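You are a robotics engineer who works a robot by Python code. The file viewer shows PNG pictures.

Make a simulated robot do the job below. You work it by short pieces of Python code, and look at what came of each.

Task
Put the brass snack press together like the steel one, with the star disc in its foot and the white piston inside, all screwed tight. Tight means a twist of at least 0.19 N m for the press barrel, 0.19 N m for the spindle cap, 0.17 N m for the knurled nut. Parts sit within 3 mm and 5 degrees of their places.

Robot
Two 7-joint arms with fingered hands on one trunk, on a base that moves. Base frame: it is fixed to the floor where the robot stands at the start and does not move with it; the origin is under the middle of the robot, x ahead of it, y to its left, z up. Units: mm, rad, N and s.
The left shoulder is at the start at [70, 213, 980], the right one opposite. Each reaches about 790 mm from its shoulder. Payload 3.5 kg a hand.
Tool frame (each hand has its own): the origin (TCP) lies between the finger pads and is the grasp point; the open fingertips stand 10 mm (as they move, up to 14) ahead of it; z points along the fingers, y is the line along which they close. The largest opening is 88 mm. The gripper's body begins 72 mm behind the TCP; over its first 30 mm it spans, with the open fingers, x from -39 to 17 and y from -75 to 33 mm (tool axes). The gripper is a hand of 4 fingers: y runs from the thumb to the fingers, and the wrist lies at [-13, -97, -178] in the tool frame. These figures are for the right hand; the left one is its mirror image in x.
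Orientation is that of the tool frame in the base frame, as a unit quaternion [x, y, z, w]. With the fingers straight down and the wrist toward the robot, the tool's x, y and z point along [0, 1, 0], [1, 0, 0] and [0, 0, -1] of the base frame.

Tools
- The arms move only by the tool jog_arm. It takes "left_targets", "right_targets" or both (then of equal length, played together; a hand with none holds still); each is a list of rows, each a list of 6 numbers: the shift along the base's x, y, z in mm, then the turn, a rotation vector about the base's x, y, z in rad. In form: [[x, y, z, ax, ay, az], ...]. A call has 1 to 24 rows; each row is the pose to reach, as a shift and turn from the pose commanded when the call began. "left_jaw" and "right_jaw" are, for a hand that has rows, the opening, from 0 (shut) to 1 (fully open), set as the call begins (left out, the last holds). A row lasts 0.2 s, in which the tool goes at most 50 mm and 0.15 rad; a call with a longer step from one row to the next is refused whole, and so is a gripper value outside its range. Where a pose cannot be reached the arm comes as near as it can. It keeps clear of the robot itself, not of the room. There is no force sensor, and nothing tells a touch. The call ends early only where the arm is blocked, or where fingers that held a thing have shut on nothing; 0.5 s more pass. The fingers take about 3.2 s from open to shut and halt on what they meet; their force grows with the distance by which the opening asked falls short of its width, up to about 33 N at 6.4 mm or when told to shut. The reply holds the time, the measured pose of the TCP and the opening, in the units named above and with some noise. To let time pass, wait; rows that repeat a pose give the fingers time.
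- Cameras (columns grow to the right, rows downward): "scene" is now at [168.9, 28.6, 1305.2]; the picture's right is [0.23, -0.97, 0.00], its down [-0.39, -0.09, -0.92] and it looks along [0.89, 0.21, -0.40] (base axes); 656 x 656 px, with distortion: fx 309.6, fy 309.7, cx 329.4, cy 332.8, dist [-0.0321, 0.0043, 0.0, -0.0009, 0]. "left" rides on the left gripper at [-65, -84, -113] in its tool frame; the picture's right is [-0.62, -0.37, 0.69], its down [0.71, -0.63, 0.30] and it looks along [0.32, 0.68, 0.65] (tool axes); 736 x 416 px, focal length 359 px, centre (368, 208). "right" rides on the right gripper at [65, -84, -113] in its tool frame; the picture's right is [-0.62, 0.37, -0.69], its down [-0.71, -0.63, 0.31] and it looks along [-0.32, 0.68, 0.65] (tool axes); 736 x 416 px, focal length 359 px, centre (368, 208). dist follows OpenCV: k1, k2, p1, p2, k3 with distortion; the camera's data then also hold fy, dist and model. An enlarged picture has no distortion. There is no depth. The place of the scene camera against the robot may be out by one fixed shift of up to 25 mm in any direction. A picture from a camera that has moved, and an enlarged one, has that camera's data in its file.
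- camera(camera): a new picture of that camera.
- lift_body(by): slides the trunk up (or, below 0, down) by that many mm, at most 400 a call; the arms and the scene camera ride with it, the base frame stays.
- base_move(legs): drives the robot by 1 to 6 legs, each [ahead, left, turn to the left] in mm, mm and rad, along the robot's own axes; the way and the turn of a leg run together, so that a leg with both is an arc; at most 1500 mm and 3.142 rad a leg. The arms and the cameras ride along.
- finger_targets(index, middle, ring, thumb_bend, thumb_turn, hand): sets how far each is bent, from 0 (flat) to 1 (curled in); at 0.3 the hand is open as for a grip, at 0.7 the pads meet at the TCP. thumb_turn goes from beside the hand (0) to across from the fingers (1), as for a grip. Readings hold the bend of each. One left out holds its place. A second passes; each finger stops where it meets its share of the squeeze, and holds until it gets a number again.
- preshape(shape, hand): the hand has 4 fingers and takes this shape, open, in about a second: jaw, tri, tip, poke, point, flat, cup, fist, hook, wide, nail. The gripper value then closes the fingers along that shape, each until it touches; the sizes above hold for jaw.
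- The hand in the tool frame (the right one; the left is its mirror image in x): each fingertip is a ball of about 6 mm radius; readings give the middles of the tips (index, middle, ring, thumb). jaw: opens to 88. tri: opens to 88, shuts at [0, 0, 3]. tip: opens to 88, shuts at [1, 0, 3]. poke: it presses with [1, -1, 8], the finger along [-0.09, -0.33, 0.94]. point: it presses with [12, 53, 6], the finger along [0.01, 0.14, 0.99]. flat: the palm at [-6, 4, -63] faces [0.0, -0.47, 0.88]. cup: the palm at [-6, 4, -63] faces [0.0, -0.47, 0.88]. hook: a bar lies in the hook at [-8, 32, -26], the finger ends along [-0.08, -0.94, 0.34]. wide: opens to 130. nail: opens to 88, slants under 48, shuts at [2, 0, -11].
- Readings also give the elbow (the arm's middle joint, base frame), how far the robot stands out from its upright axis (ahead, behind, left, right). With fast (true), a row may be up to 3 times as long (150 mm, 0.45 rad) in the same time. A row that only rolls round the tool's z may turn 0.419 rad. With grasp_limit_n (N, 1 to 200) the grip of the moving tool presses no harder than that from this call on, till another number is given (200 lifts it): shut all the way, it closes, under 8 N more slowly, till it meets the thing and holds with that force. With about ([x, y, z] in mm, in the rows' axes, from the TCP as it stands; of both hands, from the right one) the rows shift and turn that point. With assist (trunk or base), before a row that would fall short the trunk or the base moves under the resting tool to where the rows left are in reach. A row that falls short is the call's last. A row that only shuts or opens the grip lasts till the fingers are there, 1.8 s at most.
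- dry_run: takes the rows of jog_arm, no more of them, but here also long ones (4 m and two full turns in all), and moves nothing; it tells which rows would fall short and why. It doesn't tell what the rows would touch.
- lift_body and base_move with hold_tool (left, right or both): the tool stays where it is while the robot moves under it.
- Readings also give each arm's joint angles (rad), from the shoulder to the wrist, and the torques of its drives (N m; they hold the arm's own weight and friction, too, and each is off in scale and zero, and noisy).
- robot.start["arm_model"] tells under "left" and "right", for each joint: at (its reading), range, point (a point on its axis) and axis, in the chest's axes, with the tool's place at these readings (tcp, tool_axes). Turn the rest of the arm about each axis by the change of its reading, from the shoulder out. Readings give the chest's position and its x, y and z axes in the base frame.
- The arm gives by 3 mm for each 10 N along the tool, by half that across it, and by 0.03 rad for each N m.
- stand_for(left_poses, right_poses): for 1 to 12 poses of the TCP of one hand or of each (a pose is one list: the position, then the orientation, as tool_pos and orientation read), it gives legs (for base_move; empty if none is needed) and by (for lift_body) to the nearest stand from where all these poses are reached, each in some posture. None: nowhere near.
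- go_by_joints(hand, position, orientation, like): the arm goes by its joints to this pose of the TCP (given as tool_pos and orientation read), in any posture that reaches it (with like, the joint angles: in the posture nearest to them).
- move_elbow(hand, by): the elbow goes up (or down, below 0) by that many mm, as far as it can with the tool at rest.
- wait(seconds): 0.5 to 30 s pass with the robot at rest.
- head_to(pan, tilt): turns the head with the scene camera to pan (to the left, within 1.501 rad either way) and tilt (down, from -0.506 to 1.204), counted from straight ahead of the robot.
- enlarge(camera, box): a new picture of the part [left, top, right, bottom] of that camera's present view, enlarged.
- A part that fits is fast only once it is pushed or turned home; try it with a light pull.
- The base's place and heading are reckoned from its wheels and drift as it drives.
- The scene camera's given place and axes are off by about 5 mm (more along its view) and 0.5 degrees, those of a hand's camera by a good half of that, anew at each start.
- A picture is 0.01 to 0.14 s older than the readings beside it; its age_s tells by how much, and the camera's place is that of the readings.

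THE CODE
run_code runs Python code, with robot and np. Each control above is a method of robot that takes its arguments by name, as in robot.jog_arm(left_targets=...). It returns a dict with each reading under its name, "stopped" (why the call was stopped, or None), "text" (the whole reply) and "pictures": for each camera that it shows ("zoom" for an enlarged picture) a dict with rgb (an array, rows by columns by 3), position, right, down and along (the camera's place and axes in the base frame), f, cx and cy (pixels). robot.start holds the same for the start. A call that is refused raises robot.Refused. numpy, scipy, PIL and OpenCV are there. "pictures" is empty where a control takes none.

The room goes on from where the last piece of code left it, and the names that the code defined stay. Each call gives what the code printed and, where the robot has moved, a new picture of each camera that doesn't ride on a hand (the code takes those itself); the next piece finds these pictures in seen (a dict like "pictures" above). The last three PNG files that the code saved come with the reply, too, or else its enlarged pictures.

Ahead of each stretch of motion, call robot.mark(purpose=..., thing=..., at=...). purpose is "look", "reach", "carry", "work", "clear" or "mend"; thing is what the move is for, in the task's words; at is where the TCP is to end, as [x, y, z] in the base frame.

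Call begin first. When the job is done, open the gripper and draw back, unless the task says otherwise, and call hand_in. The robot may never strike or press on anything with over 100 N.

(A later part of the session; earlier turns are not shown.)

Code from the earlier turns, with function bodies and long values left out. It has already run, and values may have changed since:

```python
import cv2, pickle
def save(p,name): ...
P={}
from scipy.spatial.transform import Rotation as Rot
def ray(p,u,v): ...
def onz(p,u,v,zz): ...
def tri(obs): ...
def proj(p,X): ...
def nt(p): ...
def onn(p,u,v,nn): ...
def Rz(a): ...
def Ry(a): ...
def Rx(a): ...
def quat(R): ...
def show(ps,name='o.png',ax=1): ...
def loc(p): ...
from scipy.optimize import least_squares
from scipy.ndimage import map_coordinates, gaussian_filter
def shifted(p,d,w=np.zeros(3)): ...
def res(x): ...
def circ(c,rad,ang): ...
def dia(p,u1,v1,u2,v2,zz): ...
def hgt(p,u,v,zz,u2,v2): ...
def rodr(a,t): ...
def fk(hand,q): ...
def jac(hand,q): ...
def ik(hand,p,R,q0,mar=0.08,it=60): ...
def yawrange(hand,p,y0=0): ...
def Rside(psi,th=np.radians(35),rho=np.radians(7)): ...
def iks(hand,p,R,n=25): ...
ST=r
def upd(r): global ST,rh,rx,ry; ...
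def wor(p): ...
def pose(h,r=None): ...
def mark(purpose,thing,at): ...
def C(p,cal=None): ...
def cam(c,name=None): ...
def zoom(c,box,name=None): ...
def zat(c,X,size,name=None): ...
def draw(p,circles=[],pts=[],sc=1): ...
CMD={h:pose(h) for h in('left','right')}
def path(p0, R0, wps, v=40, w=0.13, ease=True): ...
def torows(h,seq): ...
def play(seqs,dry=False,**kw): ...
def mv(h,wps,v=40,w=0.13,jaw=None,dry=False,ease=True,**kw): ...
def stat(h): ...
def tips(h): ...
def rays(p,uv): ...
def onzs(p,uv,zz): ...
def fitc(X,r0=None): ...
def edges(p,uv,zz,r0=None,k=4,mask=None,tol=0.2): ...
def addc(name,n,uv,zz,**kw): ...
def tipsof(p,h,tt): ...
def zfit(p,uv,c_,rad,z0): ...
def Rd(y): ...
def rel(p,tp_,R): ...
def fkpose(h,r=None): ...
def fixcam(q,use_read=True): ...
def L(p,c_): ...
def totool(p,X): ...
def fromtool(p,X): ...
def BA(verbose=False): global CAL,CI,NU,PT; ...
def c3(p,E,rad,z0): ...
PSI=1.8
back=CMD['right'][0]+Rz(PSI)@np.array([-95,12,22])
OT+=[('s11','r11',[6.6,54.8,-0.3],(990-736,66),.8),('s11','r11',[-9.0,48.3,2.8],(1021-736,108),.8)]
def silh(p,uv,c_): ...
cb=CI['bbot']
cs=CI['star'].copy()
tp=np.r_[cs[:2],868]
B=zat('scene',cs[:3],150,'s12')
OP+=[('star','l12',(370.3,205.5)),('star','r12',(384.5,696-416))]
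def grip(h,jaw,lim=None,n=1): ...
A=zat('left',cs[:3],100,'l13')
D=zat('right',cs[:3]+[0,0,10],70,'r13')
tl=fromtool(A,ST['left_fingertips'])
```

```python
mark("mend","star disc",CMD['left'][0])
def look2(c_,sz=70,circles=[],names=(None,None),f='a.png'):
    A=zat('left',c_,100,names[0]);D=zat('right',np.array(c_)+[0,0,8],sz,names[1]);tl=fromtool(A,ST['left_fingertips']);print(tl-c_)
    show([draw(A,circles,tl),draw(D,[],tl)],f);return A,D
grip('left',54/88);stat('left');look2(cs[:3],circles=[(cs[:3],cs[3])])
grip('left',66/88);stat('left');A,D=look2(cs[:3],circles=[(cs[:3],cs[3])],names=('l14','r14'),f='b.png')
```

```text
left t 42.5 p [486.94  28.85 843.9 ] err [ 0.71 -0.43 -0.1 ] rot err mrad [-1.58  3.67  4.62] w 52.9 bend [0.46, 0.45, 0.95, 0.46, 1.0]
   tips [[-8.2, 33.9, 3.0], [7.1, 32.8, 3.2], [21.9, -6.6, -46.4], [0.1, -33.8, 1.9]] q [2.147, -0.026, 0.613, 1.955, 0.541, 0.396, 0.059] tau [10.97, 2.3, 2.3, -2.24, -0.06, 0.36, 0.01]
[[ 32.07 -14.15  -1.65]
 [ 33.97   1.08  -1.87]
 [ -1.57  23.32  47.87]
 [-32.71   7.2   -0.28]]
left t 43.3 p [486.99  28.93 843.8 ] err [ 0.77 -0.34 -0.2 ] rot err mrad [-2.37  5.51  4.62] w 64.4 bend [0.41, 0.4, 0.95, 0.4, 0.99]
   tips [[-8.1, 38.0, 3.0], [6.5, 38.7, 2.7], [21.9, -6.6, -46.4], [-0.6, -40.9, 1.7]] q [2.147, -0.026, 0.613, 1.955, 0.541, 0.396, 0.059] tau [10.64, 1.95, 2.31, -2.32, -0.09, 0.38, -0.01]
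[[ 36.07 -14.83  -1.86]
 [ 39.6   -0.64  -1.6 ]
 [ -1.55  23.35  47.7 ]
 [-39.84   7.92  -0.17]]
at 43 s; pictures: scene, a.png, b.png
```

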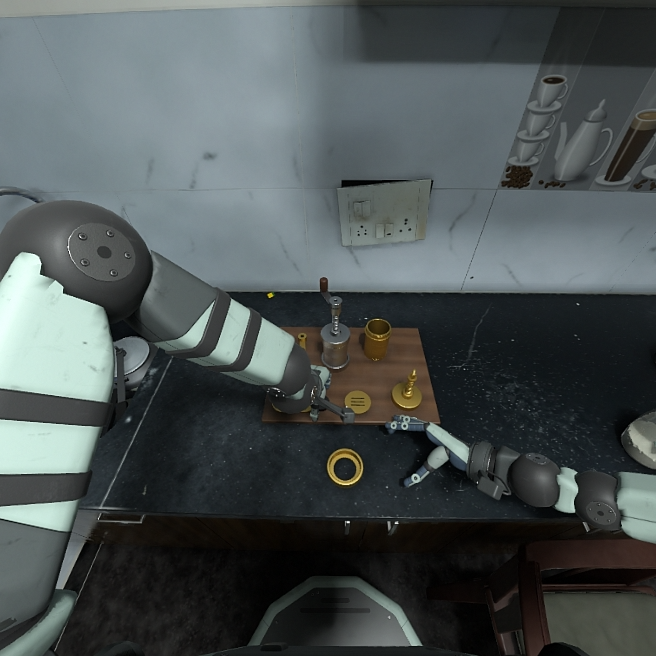

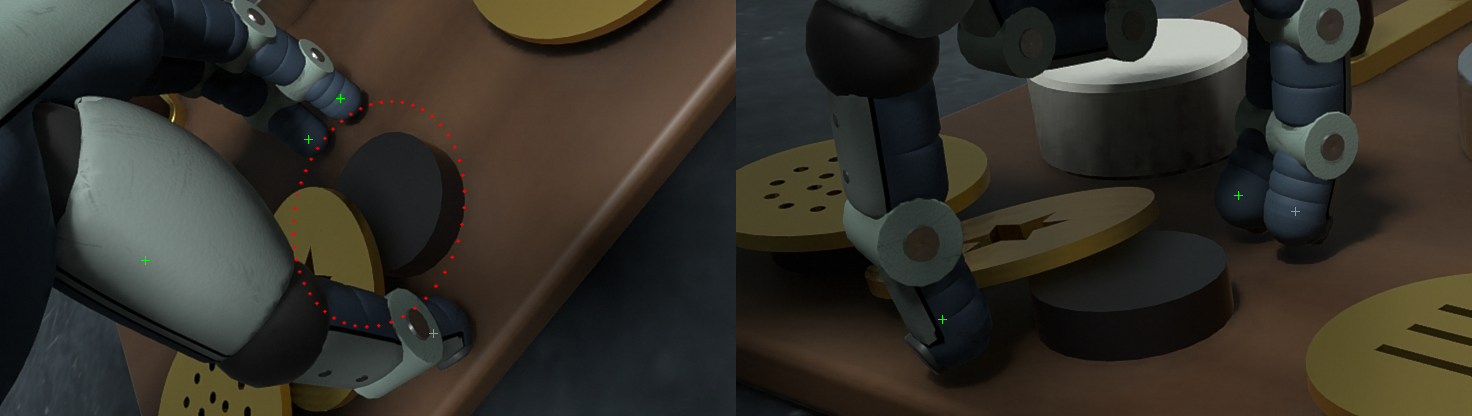

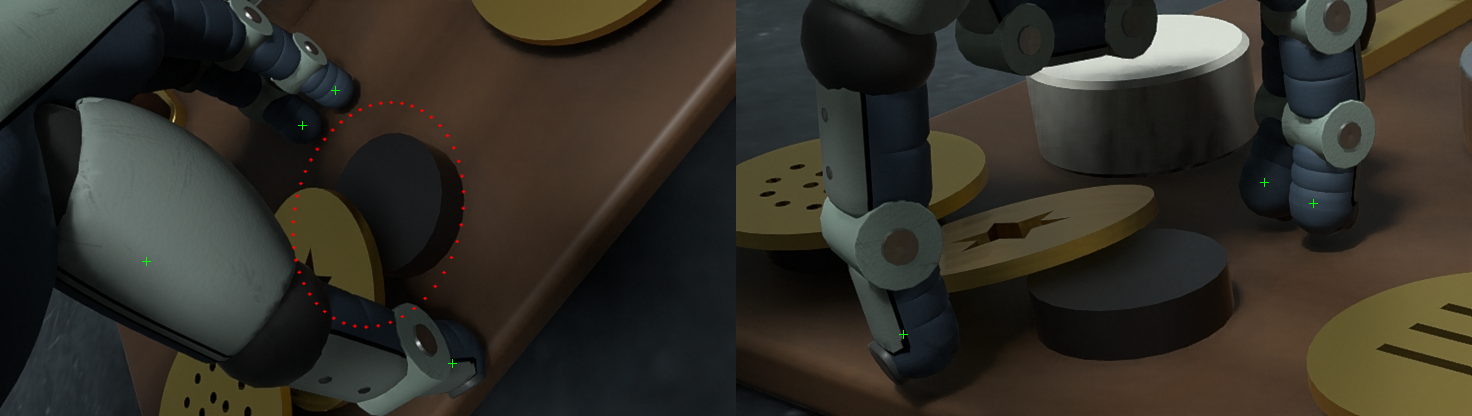

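```python
def nrm(a,b):
    n=np.array([a,b,1.]);return n/np.linalg.norm(n)
def circ3(c_,n,rad,ang):
    u=np.cross([0,1,0],n);u/=np.linalg.norm(u);v=np.cross(n,u);return c_+rad*(np.cos(ang)[:,None]*u+np.sin(ang)[:,None]*v)
def dist2curve(q,c_,n,rad,E):
    A=proj(q,circ3(c_,n,rad,np.linspace(0,2*np.pi,361)));E=np.array(E,float)
    j=np.linalg.norm(E[:,None]-(A[None,:-1]+A[None,1:])/2,axis=2).argmin(1);t=A[j+1]-A[j];t/=np.linalg.norm(t,axis=1)[:,None];d=E-A[j]
    return (t[:,0]*d[:,1]-t[:,1]*d[:,0])*((c_-q['position'])@q['along'])/q['f']
def fit3(obs,c0,rad,cobs=[],n0=(0,0),tilt=True):
    obs=[(C(p),E) for p,E in obs];cobs=[(C(p),uv_) for p,uv_ in cobs]
    def f(x):
        n=nrm(*x[3:]) if tilt else nrm(*n0)
        return np.concatenate([dist2curve(q,x[:3],n,rad,E)*np.sqrt(5/len(E)) for q,E in obs]+[np.cross(rays(q,uv_)[0],x[:3]-q['position']) for q,uv_ in cobs])
    o_=least_squares(f,np.r_[c0,n0] if tilt else np.array(c0,float));return o_.x[:3],nrm(*o_.x[3:]) if tilt else nrm(*n0),o_.fun
def draw3(p,cs_,pts=[]):
    im=draw(p,[],pts)
    for c_,n,rad in cs_:
        for u,v in proj(C(p),circ3(np.array(c_),np.array(n),rad,np.linspace(0,2*np.pi,48,endpoint=False))):
            if abs(u)<5e3 and abs(v)<5e3: cv2.circle(im,(int(round(u*8)),int(round(v*8))),8,(255,0,0),-1,cv2.LINE_AA,3)
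    return im
c_,n_,f=fit3([(A,[(275,218),(290,196),(314,187),(345,205),(366,245),(376,285)]),(D,[(945-736,234),(1000-736,209),(1060-736,192),(1120-736,184),(1154-736,195),(1120-736,222),(1060-736,248),(1000-736,267),(950-736,277)])],[478,58,840],26.9,n0=(-0.05,0.25))
print(c_,n_,f)
B=zat('scene',c_,150)
show([np.concatenate([draw3(A,[(c_,n_,26.9)]),draw3(D,[(c_,n_,26.9),(PT['holes'],[0,0,1],26.9)],[c_])],0),draw3(B,[(c_,n_,26.9),(PT['holes'],[0,0,1],26.9)])],'a.png')
```

```text
[489.5   57.97 839.72] [0.02 0.23 0.97] [-0.41  0.01  0.09 -0.09 -0.22  0.12 -0.49  0.26  0.38  0.17  0.11  0.14  0.14  0.06 -0.27]
Traceback (most recent call last):
  File "code39", line 24, in <module>
    show([np.concatenate([draw3(A,[(c_,n_,26.9)]),draw3(D,[(c_,n_,26.9),(PT['holes'],[0,0,1],26.9)],[c_])],0),draw3(B,[(c_,n_,26.9),(PT['holes'],[0,0,1],26.9)])],'a.png')
                                                  ~~~~~^^^^^^^^^^^^^^^^^^^^^^^^^^^^^^^^^^^^^^^^^^^^^^^^^^
  File "code39", line 18, in draw3
    for u,v in proj(C(p),circ3(np.array(c_),np.array(n),rad,np.linspace(0,2*np.pi,48,endpoint=False))):
                         ~~~~~^^^^^^^^^^^^^^^^^^^^^^^^^^^^^^^^^^^^^^^^^^^^^^^^^^^^^^^^^^^^^^^^^^^^^^^
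  File "code39", line 4, in circ3
    u=np.cross([0,1,0],n);u/=np.linalg.norm(u);v=np.cross(n,u);return c_+rad*(np.cos(ang)[:,None]*u+np.sin(ang)[:,None]*v)
                          ^^^^^^^^^^^^^^^^^^^^
numpy._core._exceptions._UFuncOutputCastingError: Cannot cast ufunc 'divide' output from dtype('float64') to dtype('int64') with casting rule 'same_kind'
at 43 s; pictures: 180_zoom.png
```

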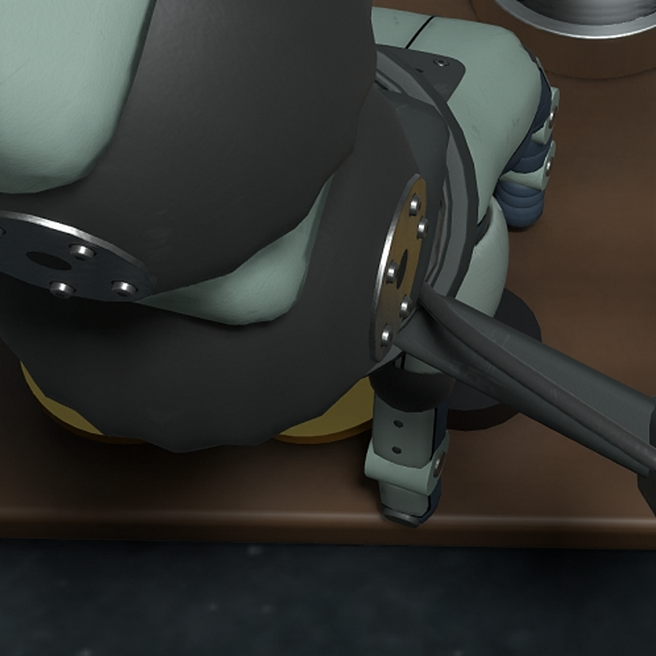

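```python
def circ3(c_,n,rad,ang):
    n=np.array(n,float);u=np.cross([0,1.,0],n);u/=np.linalg.norm(u);v=np.cross(n,u);return c_+rad*(np.cos(ang)[:,None]*u+np.sin(ang)[:,None]*v)
def align(a_,b_):
    v=np.cross(a_,b_);s_=np.linalg.norm(v);return np.eye(3) if s_<1e-9 else Rot.from_rotvec(v/s_*np.arctan2(s_,np.dot(a_,b_))).as_matrix()
EZ=np.array([0,0,1.])
# how deep were the tips at the first try: measure against the stand's top
cst,_,f=fit3([(A,[(341,180),(360,147),(395,133),(430,160),(441,200),(425,250),(390,273)]),(D,[(1030-736,290),(1060-736,309),(1120-736,311),(1190-736,292),(1228-736,260),(1200-736,234),(1160-736,229)])],[486,29,839.7],17.5,tilt=False);print(cst,f)
print('index',tri([(C(A),337,89),(C(D),1316-736,204)]),'middle',tri([(C(A),302,123),(C(D),1268-736,187)]),'thumb',tri([(C(A),454,355),(C(D),915-736,335)]),fromtool(A,ST['left_fingertips']))
cd,nd=c_,n_
Rt=align(EZ,nd)@Rd(-0.2)
mark("mend","star disc",cd)
mv('left',[(CMD['left'][0]+[0,4,10],None),(cd+nd*15,Rt)],v=12);stat('left')
A=zat('left',cd,80,'l15');D=zat('right',cd+[0,0,8],65,'r15');tl=fromtool(A,ST['left_fingertips'])
show([draw3(A,[(cd,nd,26.9)],tl),draw3(D,[(cd,nd,26.9)],tl)],'a.png')
```

```text
[486.64  26.57 840.29] [-0.87 -0.12 -0.03 -0.6   0.12  0.43 -0.27 -0.77 -0.1  -0.08 -0.28  0.04 -0.01 -0.1 ]
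index (array([522.6 ,  13.48, 840.95]), [0.2, 0.2]) middle (array([527.58,  28.49, 840.25]), [0.3, 0.3]) thumb (array([447.89,  35.65, 842.44]), [0.2, 0.2]) [[522.79  14.25 841.08]
 [526.33  28.43 841.34]
 [485.17  52.43 890.64]
 [446.88  36.99 842.77]]
left t 44.8 p [490.18  61.24 854.5 ] err [ 0.42 -0.19  0.19] rot err mrad [ 5.44 -4.16  1.51] w 64.5 bend [0.41, 0.4, 0.95, 0.4, 0.99]
   tips [[-8.1, 38.0, 3.0], [6.5, 38.7, 2.7], [21.9, -6.6, -46.4], [-0.6, -40.9, 1.7]] q [2.147, 0.271, 0.508, 2.046, 0.22, 0.459, -0.197] tau [10.4, -0.21, 2.85, -2.06, -0.51, 0.32, 0.03]
at 45 s; pictures: scene, a.png
```

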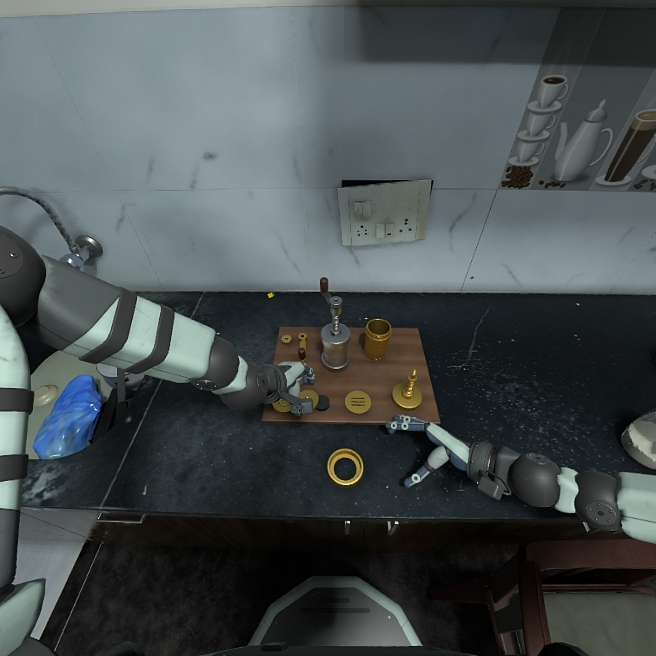

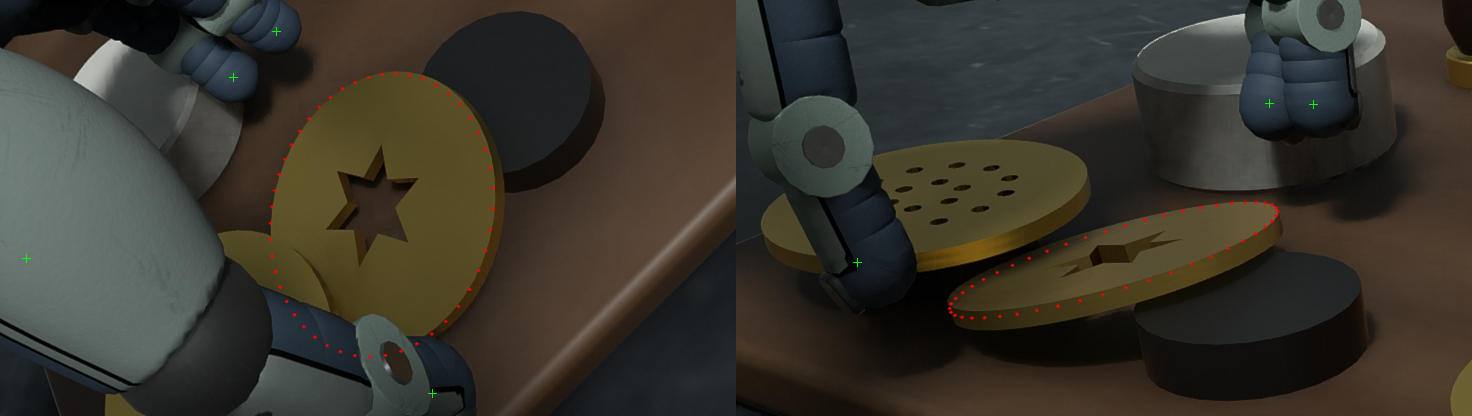

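```python
cd,nd,f=fit3([(A,[(271,215),(284,160),(325,102),(395,71),(450,92),(484,140),(494,200),(480,270),(440,325)]),(D,[(948-736,303),(975-736,315),(1060-736,309),(1160-736,278),(1240-736,241),(1278-736,210),(1240-736,202),(1160-736,211),(1080-736,233),(1000-736,266)])],cd,26.9,[(A,(371,204))],n0=nd[:2]/nd[2]);print(cd,nd,f)
print('tool',totool(A,cd),A['tool'][1].T@nd)
vis=np.array([tri([(C(A),275,29),(C(D),1314-736,103)])[0],tri([(C(A),233,77),(C(D),1273-736,107)])[0],tri([(C(A),437,378),(C(D),872-736,263)])[0]]);print(totool(A,vis))
want=np.array([0,-0.3,2.6-1.65+0.2])  # disc's top centre in the tool frame
Rt=align(EZ,nd)@Rd(-0.2)@Rx(-0.02)
print(np.array(ST['left_fingertips'])@Rt.T@nd)
tgt=cd-Rt@want;d=tgt-A['tool'][0];print(tgt,d)
mv('left',[(CMD['left'][0]+d,Rt)],v=5);stat('left')
A=zat('left',cd,80,'l16');D=zat('right',cd+[0,0,4],55,'r16');tl=fromtool(A,ST['left_fingertips']);print((tl-cd)@nd,tl)
show([draw3(A,[(cd,nd,26.9)],tl),draw3(D,[(cd,nd,26.9),(cd-1.65*nd,nd,39.5)],tl)],'a.png')
```

```text
[489.26  57.5  840.16] [0.02 0.21 0.98] [-0.13 -0.08 -0.16  0.09 -0.15 -0.16 -0.18  0.02 -0.07  0.1  -0.09  0.4   0.06 -0.3  -0.03 -0.17  0.16  0.16 -0.02  0.28  0.02  0.19]
tool [-0.64 -1.3  15.02] [-0.01  0.01 -1.  ]
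[[ -8.31  38.2    2.78]
 [  6.91  39.57   3.56]
 [ -2.22 -39.45   2.4 ]]
[-2.24 -1.93 46.26 -2.52]
[489.56  57.69 841.3 ] [ -1.3   -3.59 -13.38]
left t 46.0 p [489.27  57.33 842.9 ] err [ 0.81 -0.52  1.98] rot err mrad [ 3.12 -0.52  0.12] w 64.5 bend [0.41, 0.4, 0.95, 0.4, 0.99]
   tips [[-8.1, 38.0, 3.0], [6.5, 38.7, 2.7], [21.9, -6.6, -46.4], [1.1, -40.1, 1.9]] q [2.11, 0.244, 0.506, 2.039, 0.22, 0.51, -0.195] tau [9.52, -0.62, 2.67, -1.01, -0.31, -0.13, -0.01]
[ 0.94  1.29 49.49  0.46] [[525.45  42.06 843.91]
 [529.01  55.97 841.16]
 [487.42  89.98 883.75]
 [450.69  66.07 839.4 ]]
at 46 s; pictures: scene, a.png
```

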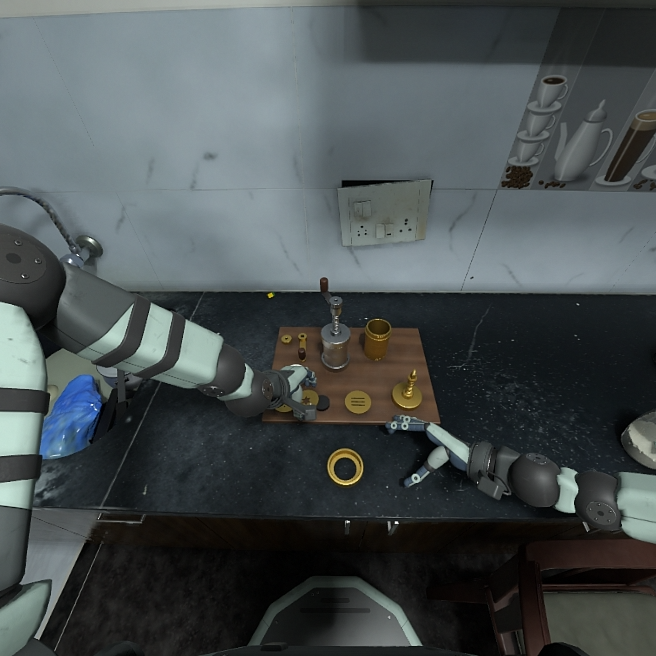

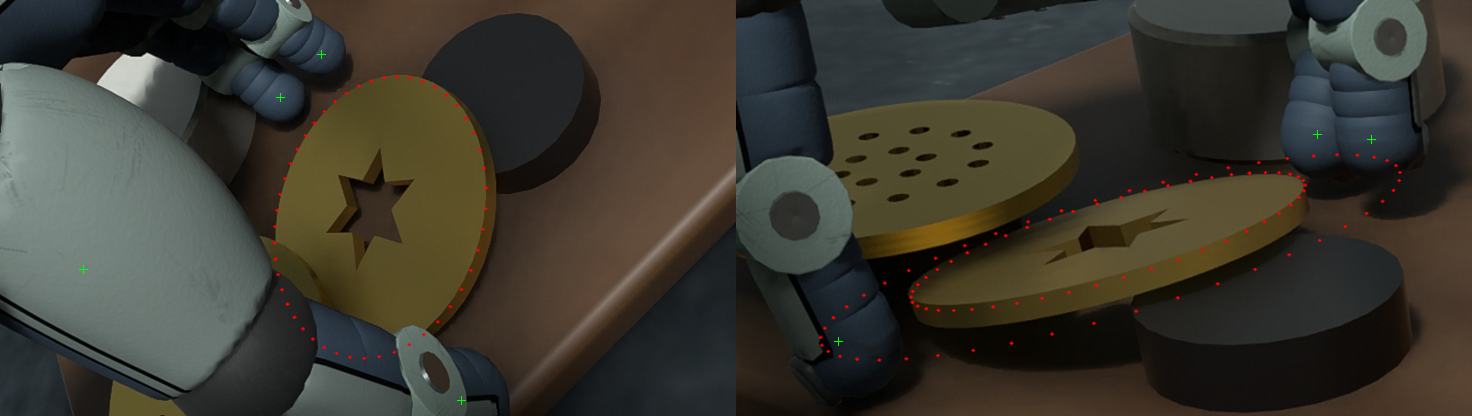

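```python
cd,nd,f=fit3([(A,[(275,218),(288,162),(327,105),(397,74),(447,94),(478,140),(486,200),(471,270),(432,323)]),(D,[(909-736,292),(945-736,306),(1040-736,300),(1160-736,264),(1260-736,218),(1306-736,183),(1260-736,173),(1160-736,185),(1060-736,212),(970-736,250)])],cd,26.9,[(A,(369.5,207)),(D,(1114.5-736,237.5))],n0=nd[:2]/nd[2]);print(cd,nd,f)
vis=np.array([tri([(C(A),320,52),(C(D),1374-736,133)])[0],tri([(C(A),280,97),(C(D),1322-736,134)])[0],tri([(C(A),466,386),(C(D),856-736,345)])[0]]);print(totool(A,vis),(vis-cd)@nd, totool(A,cd))
D2=zat('right',vis[2]+[6,0,3],25);show([D2],'a.png')
```

```text
[489.33  57.12 840.47] [0.02 0.21 0.98] [ 0.03  0.22  0.12 -0.01 -0.19 -0.02 -0.02  0.17 -0.17  0.34 -0.22  0.27 -0.03 -0.41 -0.09 -0.28  0.03  0.15 -0.02  0.16 -0.25  0.09  0.32 -0.09
  0.36]
[[ -8.3   38.41   2.45]
 [  6.7   39.46   3.06]
 [ -0.37 -38.63   2.9 ]] [ 1.25  0.69 -0.7 ] [-0.08 -0.45  2.95]
at 46 s; pictures: a.png
```

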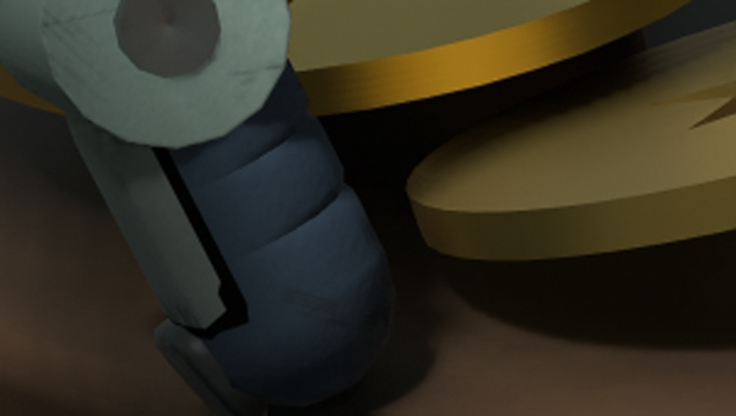

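```python
Rt=CMD['left'][1]@Rx(0.027)
mv('left',[(CMD['left'][0]+[0,0,0.6],Rt)],jaw=57/88,grasp_limit_n=4);stat('left')
A=zat('left',cd,80);tl=fromtool(A,ST['left_fingertips']);print((tl-cd)@nd)
D0=zat('right',cd+[0,0,4],55);im0=np.concatenate([draw3(A,[(cd,nd,26.9)],tl),draw3(D0,[(cd,nd,26.9),(cd-1.65*nd,nd,35.5)],tl)],1)
grip('left',49/88,4);stat('left')
A=zat('left',cd,80,'l17');D=zat('right',cd+[0,0,4],55,'r17');tl=fromtool(A,ST['left_fingertips']);print((tl-cd)@nd)
show([im0,np.concatenate([draw3(A,[(cd,nd,26.9)],tl),draw3(D,[(cd,nd,26.9)],tl)],1)],'a.png',0)
```

```text
left t 46.7 p [489.49  57.31 842.6 ] err [ 1.03 -0.54  1.08] rot err mrad [-0.76  0.44  4.58] w 57.4 bend [0.45, 0.42, 0.97, 0.45, 0.99]
   tips [[-6.8, 32.4, 4.1], [8.2, 36.9, 3.6], [20.9, -6.4, -49.8], [-0.4, -32.2, 3.4]] q [2.114, 0.244, 0.51, 2.025, 0.227, 0.468, -0.187] tau [9.43, 0.23, 2.4, -0.55, -0.37, 0.03, -0.03]
[-1.46 -1.02 52.63 -0.35]
left t 47.4 p [489.03  57.13 842.6 ] err [ 0.57 -0.72  1.08] rot err mrad [-1.55  2.27  4.4 ] w 51.5 bend [0.47, 0.46, 1.0, 0.46, 1.0]
   tips [[-7.0, 31.0, 2.6], [6.6, 31.7, 3.2], [20.3, -5.0, -52.2], [0.4, -30.8, 3.0]] q [2.114, 0.244, 0.51, 2.025, 0.227, 0.468, -0.187] tau [10.1, 0.28, 2.27, -0.84, -0.2, -0.04, -0.02]
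[-0.07 -0.72 54.93  0.  ]
at 47 s; pictures: scene, a.png
```

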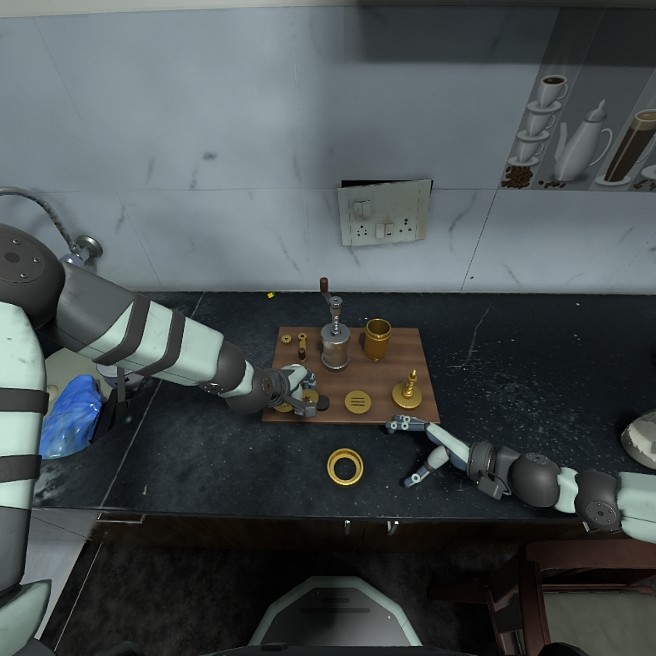

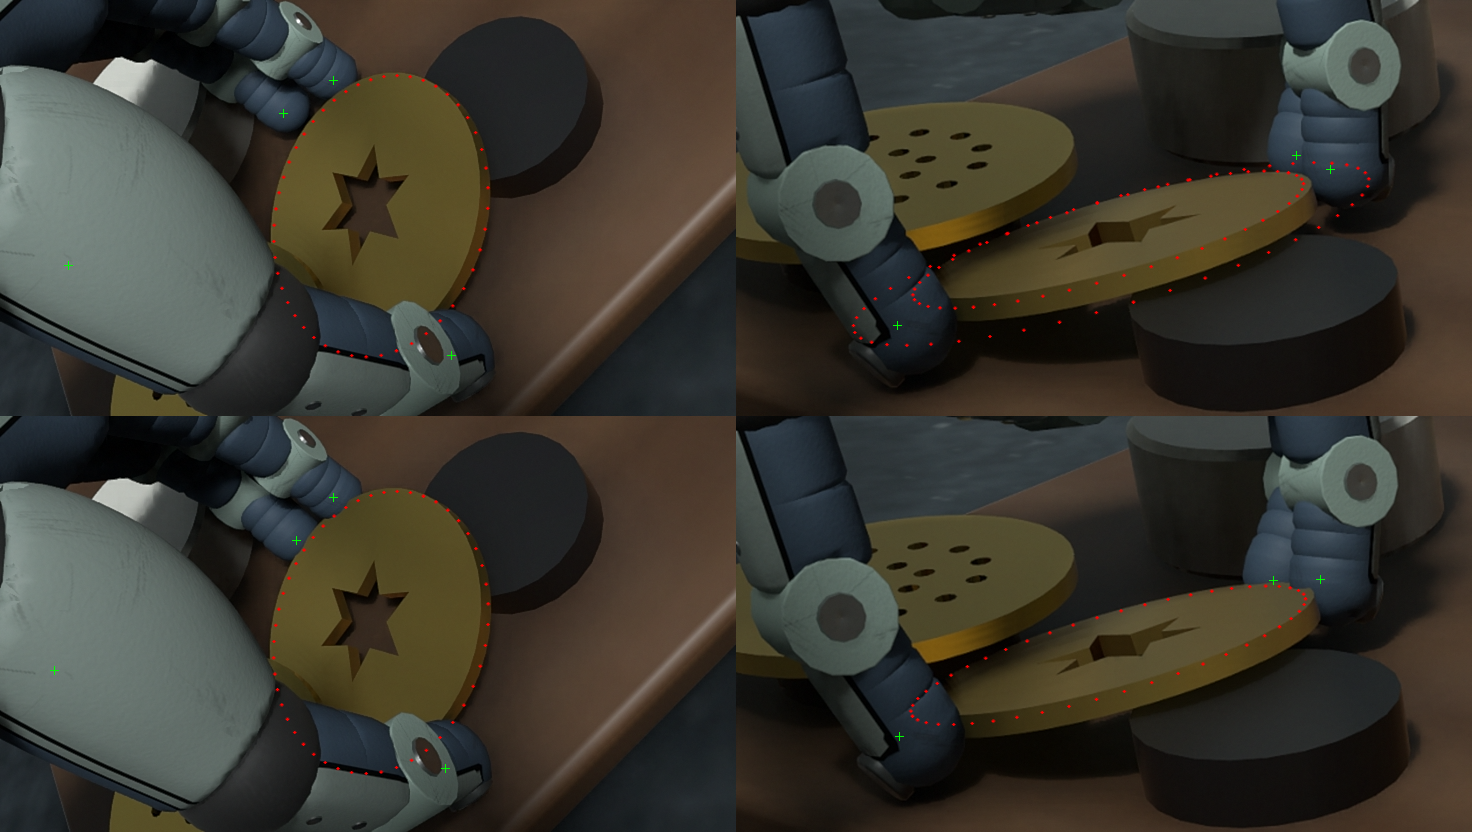

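```python
cf=CI['foot'].copy()
mark("carry","star disc",cf[:3]+[0,0,12])
sl=np.cross([1,0,0],nd);sl/=np.linalg.norm(sl);print(sl)
p0=CMD['left'][0]
mv('left',[(p0+nd*2.5+sl*2,None,3),(p0+nd*3+sl*16,None,5),(p0+nd*3+sl*22+[0,0,14],None,8)],ease=False);stat('left')
c0=fromtool({'tool':pose('left')},totool(P['l17'],cd))
A=zat('left',c0,80,'l18');D=zat('right',c0+[0,0,0],75,'r18');tl=fromtool(A,ST['left_fingertips']);c0=fromtool(A,totool(P['l17'],cd))
show([draw3(A,[(c0,nd,26.9)],tl),draw3(D,[(c0,nd,26.9),(PT['holes'],EZ,26.9)],tl)],'a.png')
```

```text
[ 0.   -0.98  0.21]
left t 49.1 p [489.69  37.98 862.1 ] err [ 1.18  0.98 -1.04] rot err mrad [-1.55  2.27  4.4 ] w 49.4 bend [0.48, 0.47, 0.98, 0.48, 1.0]
   tips [[-6.9, 30.3, 4.1], [6.6, 31.7, 3.2], [21.3, -5.2, -50.4], [-0.6, -31.4, 1.8]] q [2.155, 0.209, 0.579, 2.026, 0.312, 0.429, -0.105] tau [11.51, 1.11, 3.27, -1.89, -0.45, 0.34, 0.06]
at 49 s; pictures: scene, a.png
```

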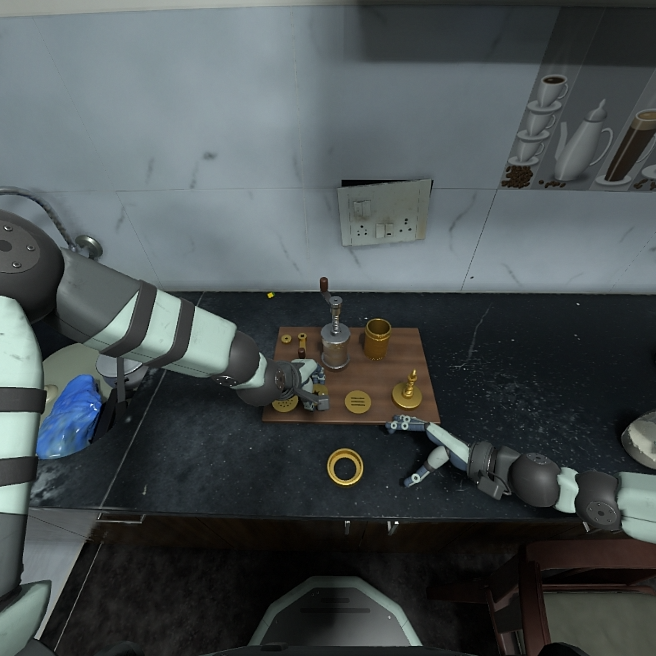

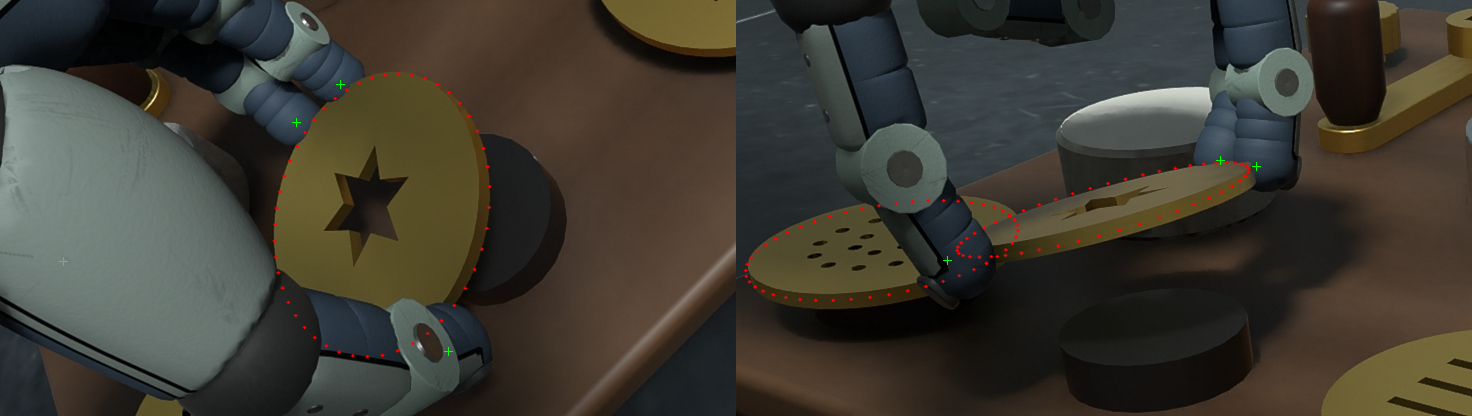

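```python
c1,n1,f=fit3([(A,[(275,228),(288,163),(327,104),(397,72),(444,90),(473,140),(478,200),(466,262),(445,302)]),(D,[(1000-736,246),(1080-736,229),(1160-736,206),(1220-736,184),(1251-736,166),(1215-736,162),(1150-736,174),(1080-736,193),(1020-736,214)])],c0,26.9,[(A,(364.5,205.5)),(D,(1109-736,203))],n0=nd[:2]/nd[2]);print(c1,n1,f)
dt=totool(A,c1);dn=A['tool'][1].T@n1;print(dt,dn*100)
Rt=Rd(-0.9);Rt=align(Rt@dn,EZ)@Rt
tp=cf[:3]+[0,0,20]-Rt@dt
mv('left',[(tp+[25,10,8],Rot.from_matrix([Rt,CMD['left'][1]]).mean([.85,.15]).as_matrix()),(tp,Rt,15)],v=22,w=0.11);stat('left')
c0=cf[:3]+[0,0,10]
A=zat('left',c0,90,'l19');D=zat('right',c0,75,'r19');B=zat('scene',c0,110,'s19');c0=fromtool(A,dt);cc=[(c0,EZ,26.9),(cf[:3],EZ,cf[3])]
show([np.concatenate([draw3(A,cc),draw3(D,cc)],0),draw3(B,cc)],'a.png')
```

```text
[490.95  37.39 860.18] [0.05 0.24 0.97] [-0.11 -0.08 -0.31 -0.22  0.11  0.02 -0.19  0.05  0.12  0.   -0.05 -0.06 -0.06  0.04  0.14  0.2   0.14 -0.05 -0.15 -0.14 -0.14  0.14  0.1   0.49]
[0.52 1.7  2.32] [  3.22   1.61 -99.94]
left t 51.4 p [355.41 -20.02 856.7 ] err [ 1.62 -1.41 -1.45] rot err mrad [-1.56  3.49 -0.64] w 49.5 bend [0.48, 0.47, 0.98, 0.48, 1.0]
   tips [[-6.9, 30.3, 4.1], [6.6, 31.7, 3.2], [21.3, -5.2, -50.4], [-0.6, -31.4, 1.8]] q [2.229, 0.028, 0.658, 2.323, 0.195, 0.562, -0.592] tau [8.71, 2.8, 2.44, -1.26, -0.67, 0.28, -0.05]
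at 51 s; pictures: scene, a.png
```

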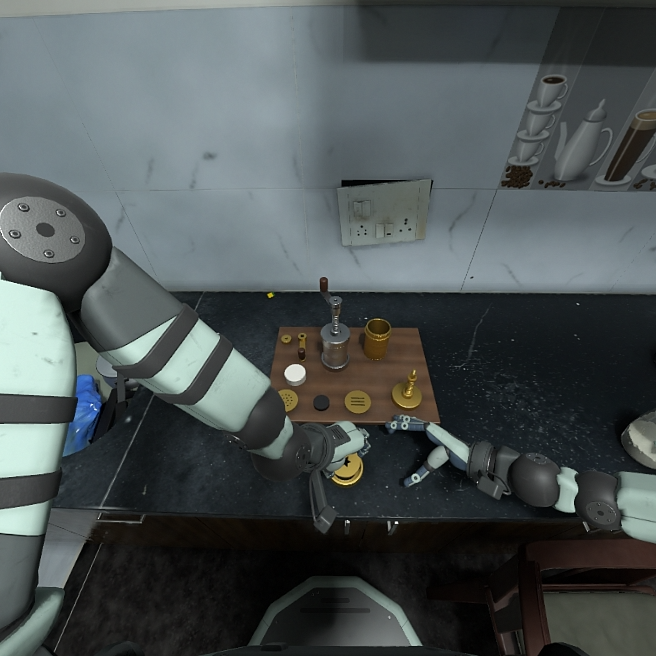

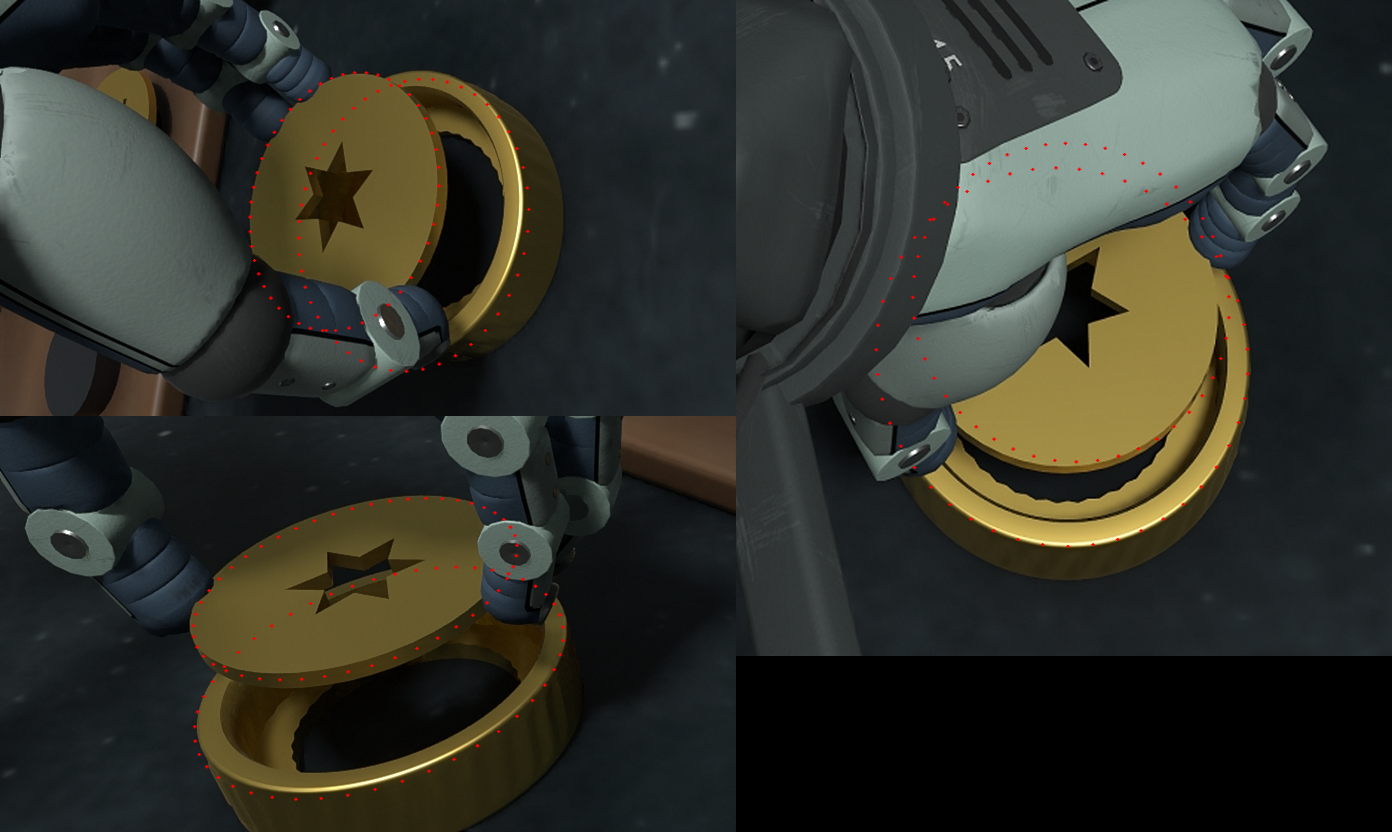

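```python
def snap(p,uv,c_,n,rad,k=3):
    # move hand-picked points onto the nearest strong edge across the circle
    q=C(p);A_=proj(q,circ3(np.array(c_[:3]),n,rad,np.linspace(0,2*np.pi,361)));E=np.array(uv,float)
    j=np.linalg.norm(E[:,None]-A_[None,:-1],axis=2).argmin(1);t=A_[j+1]-A_[j];nn=np.c_[t[:,1],-t[:,0]];nn/=np.linalg.norm(nn,axis=1)[:,None]
    im=gaussian_filter(np.sqrt(p['rgb'].astype(float)),(.8,.8,0));ss=np.arange(-k,k+.01,.25);S=E[:,None]+nn[:,None]*ss[None,:,None]
    g=np.linalg.norm([np.gradient(map_coordinates(im[...,ch],[S[...,1],S[...,0]],order=3,mode='nearest'),axis=1) for ch in range(3)],axis=0)*np.exp(-(ss/k)**2*0.7)
    return S[np.arange(len(E)),g.argmax(1)]
def register(p,uv,c_,rad,n=EZ):
    E=snap(p,uv,c_,n,rad);q=C(p)
    o_=least_squares(lambda d:np.r_[dist2curve(shifted(q,d),np.array(c_[:3]),n,rad,E)/0.15,d/1.0],np.zeros(3),loss='soft_l1')
    print('reg',p['cam'],o_.x,np.abs(o_.fun[:-3]).mean()*.15);pp=shifted(p,o_.x)
    if 'tool' in p:pp['tool']=(p['tool'][0]+o_.x,p['tool'][1])
    return pp
def off(uv,du=0,dv=0):return [(u-du,v-dv) for u,v in uv]
A2=register(A,[(415,71),(460,82),(500,123),(520,190),(512,260),(485,312)],cf,32.3)
D2=register(D,off([(207,686),(196,725),(215,770),(300,792),(400,777),(500,722),(555,665),(566,622)],0,416),cf,32.3)
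B2=register(B,off([(1232,278),(1250,360),(1228,455),(1160,523),(1065,546),(980,528),(925,485)],736),cf,32.3)
ob=[(A2,[(250,220),(268,148),(310,92),(360,72),(410,100),(436,170),(428,240),(410,280)]),(D2,off([(190,622),(230,568),(310,522),(420,495),(465,498),(470,602),(380,654),(280,673),(215,659)],0,416)),(B2,off([(1218,320),(1200,385),(1150,440),(1062,466),(990,448),(1205,255)],736))]
c1,n1,f=fit3([(p,snap(p,uv_,c0,EZ,26.9)) for p,uv_ in ob],c0,26.9,[(A2,(333,197)),(D2,(356,574.5-416))]);print(c1-cf[:3],n1*100,f)
```

```text
reg left [-0.72  1.91 -1.01] 0.054837892125623344
reg right [-0.43  1.09 -1.68] 0.08488175174725278
reg scene [ 0.43  0.2  -0.72] 0.11098036217935932
[ 0.92  1.18 18.73] [ 0.83  1.2  99.99] [ 0.12  0.01 -0.12  0.13  0.19  0.03 -0.1  -0.17  0.02 -0.37 -0.08  0.16  0.04 -0.16  0.04 -0.02 -0.12  0.19  0.11  0.06 -0.12 -0.22 -0.61 -0.07
 -0.14 -0.04 -0.07 -0.06 -0.15]
at 51 s; pictures: none, as the robot has not moved
```

```python
mv('left',[(CMD['left'][0]+[-0.9,-1.2,-11.3],align(n1,EZ)@CMD['left'][1])],v=5);stat('left')
c0=cf[:3]+[0,0,7.5]
A=zat('left',c0,90,'l20');D=zat('right',c0,75,'r20');B=zat('scene',c0,110,'s20');cc=[(c0,EZ,26.9),(cf[:3],EZ,cf[3])]
D2=shifted(D,np.array([-0.43,1.09,-1.68]));B2=shifted(B,np.array([.43,.2,-.72]))
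show([np.concatenate([draw3(A,cc),draw3(D2,cc)],0),draw3(B2,cc)],'a.png')
```

```text
left t 52.4 p [353.44 -20.91 846.6 ] err [ 0.55 -1.1  -0.25] rot err mrad [-3.25  6.38  1.18] w 49.5 bend [0.48, 0.47, 0.98, 0.48, 1.0]
   tips [[-6.9, 30.3, 4.1], [6.6, 31.7, 3.2], [21.3, -5.2, -50.4], [-0.6, -31.4, 1.8]] q [2.194, 0.0, 0.649, 2.307, 0.201, 0.593, -0.592] tau [8.97, 2.43, 2.56, -0.84, -0.61, 0.43, -0.03]
at 52 s; pictures: scene, a.png
```

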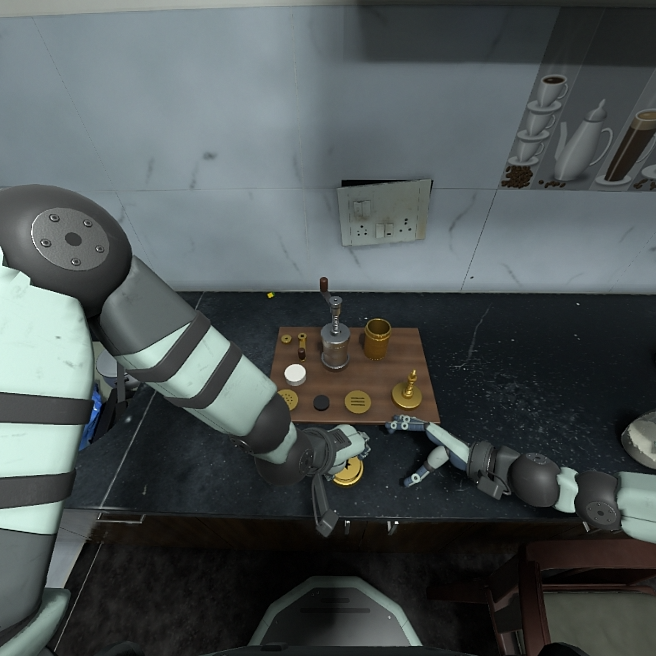

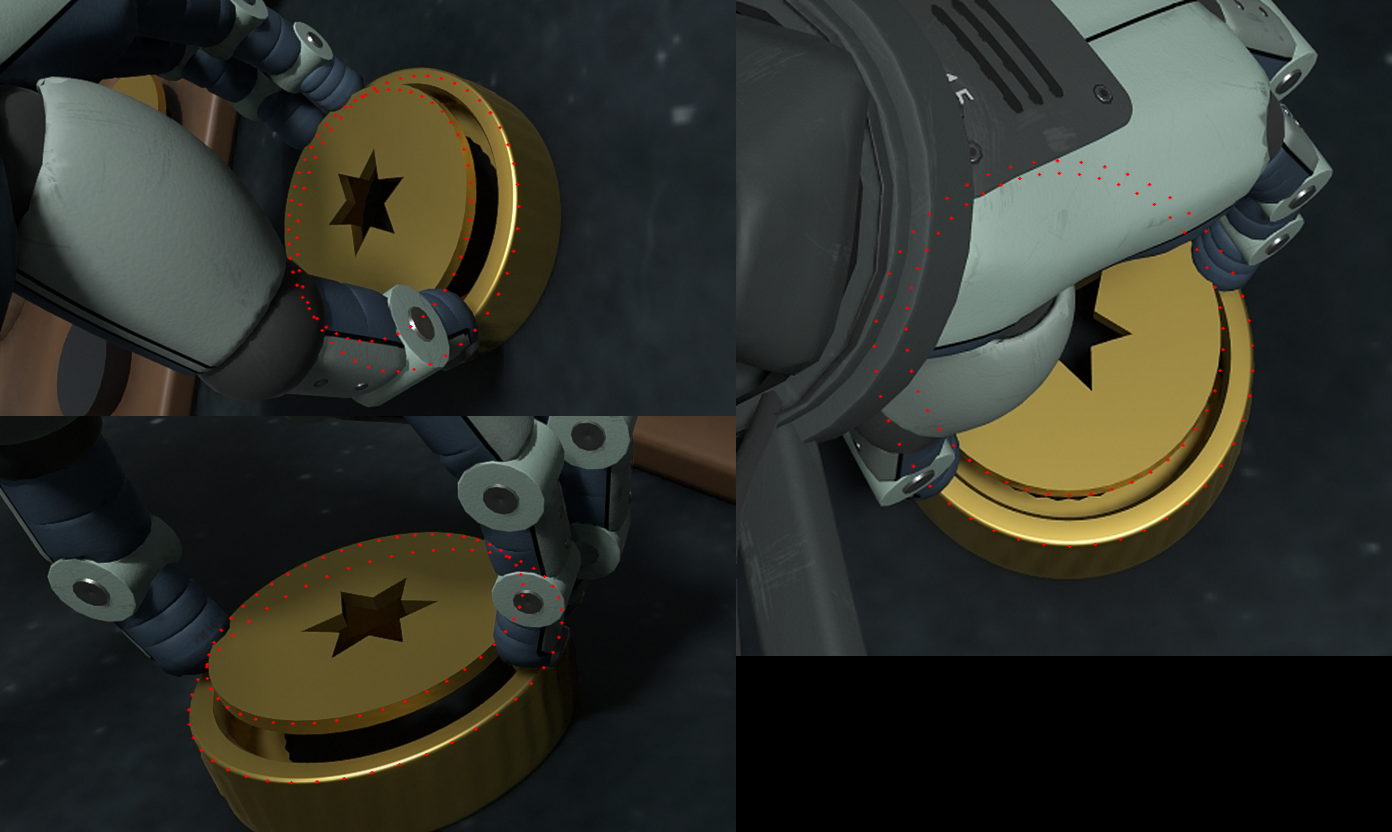

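```python
mv('left',[(CMD['left'][0]+[-0.2,0,-1.8],None)],v=5)
mark("clear","star disc",CMD['left'][0]+[0,0,30])
p0,R0=CMD['left']
play({'left':[(p0,R0)]*2+path(p0,R0,[(p0+[0,0,25],None)],v=12)},left_jaw=66/88);stat('left')
c0=cf[:3]+[0,0,-9]
A=zat('left',c0,90,'l21');D=zat('right',c0,75,'r21');B=zat('scene',c0,110,'s21');cc=[(cf[:3],EZ,cf[3])]
D2=shifted(D,np.array([-0.43,1.09,-1.68]));B2=shifted(B,np.array([.43,.2,-.72]))
show([np.concatenate([draw3(A,cc),draw3(D2,cc)],0),draw3(B2,cc)],'a.png')
```

```text
left t 55.3 p [352.3  -19.14 870.7 ] err [-0.38  0.67  0.65] rot err mrad [-3.21  6.38 -0.45] w 65.6 bend [0.4, 0.4, 0.95, 0.4, 0.99]
   tips [[-6.6, 39.1, 2.6], [7.0, 39.0, 2.6], [21.0, -5.7, -47.1], [0.3, -39.7, 1.3]] q [2.279, 0.017, 0.682, 2.34, 0.223, 0.539, -0.543] tau [9.18, 2.97, 2.54, -0.68, -0.39, 0.25, 0.06]
at 55 s; pictures: scene, a.png
```

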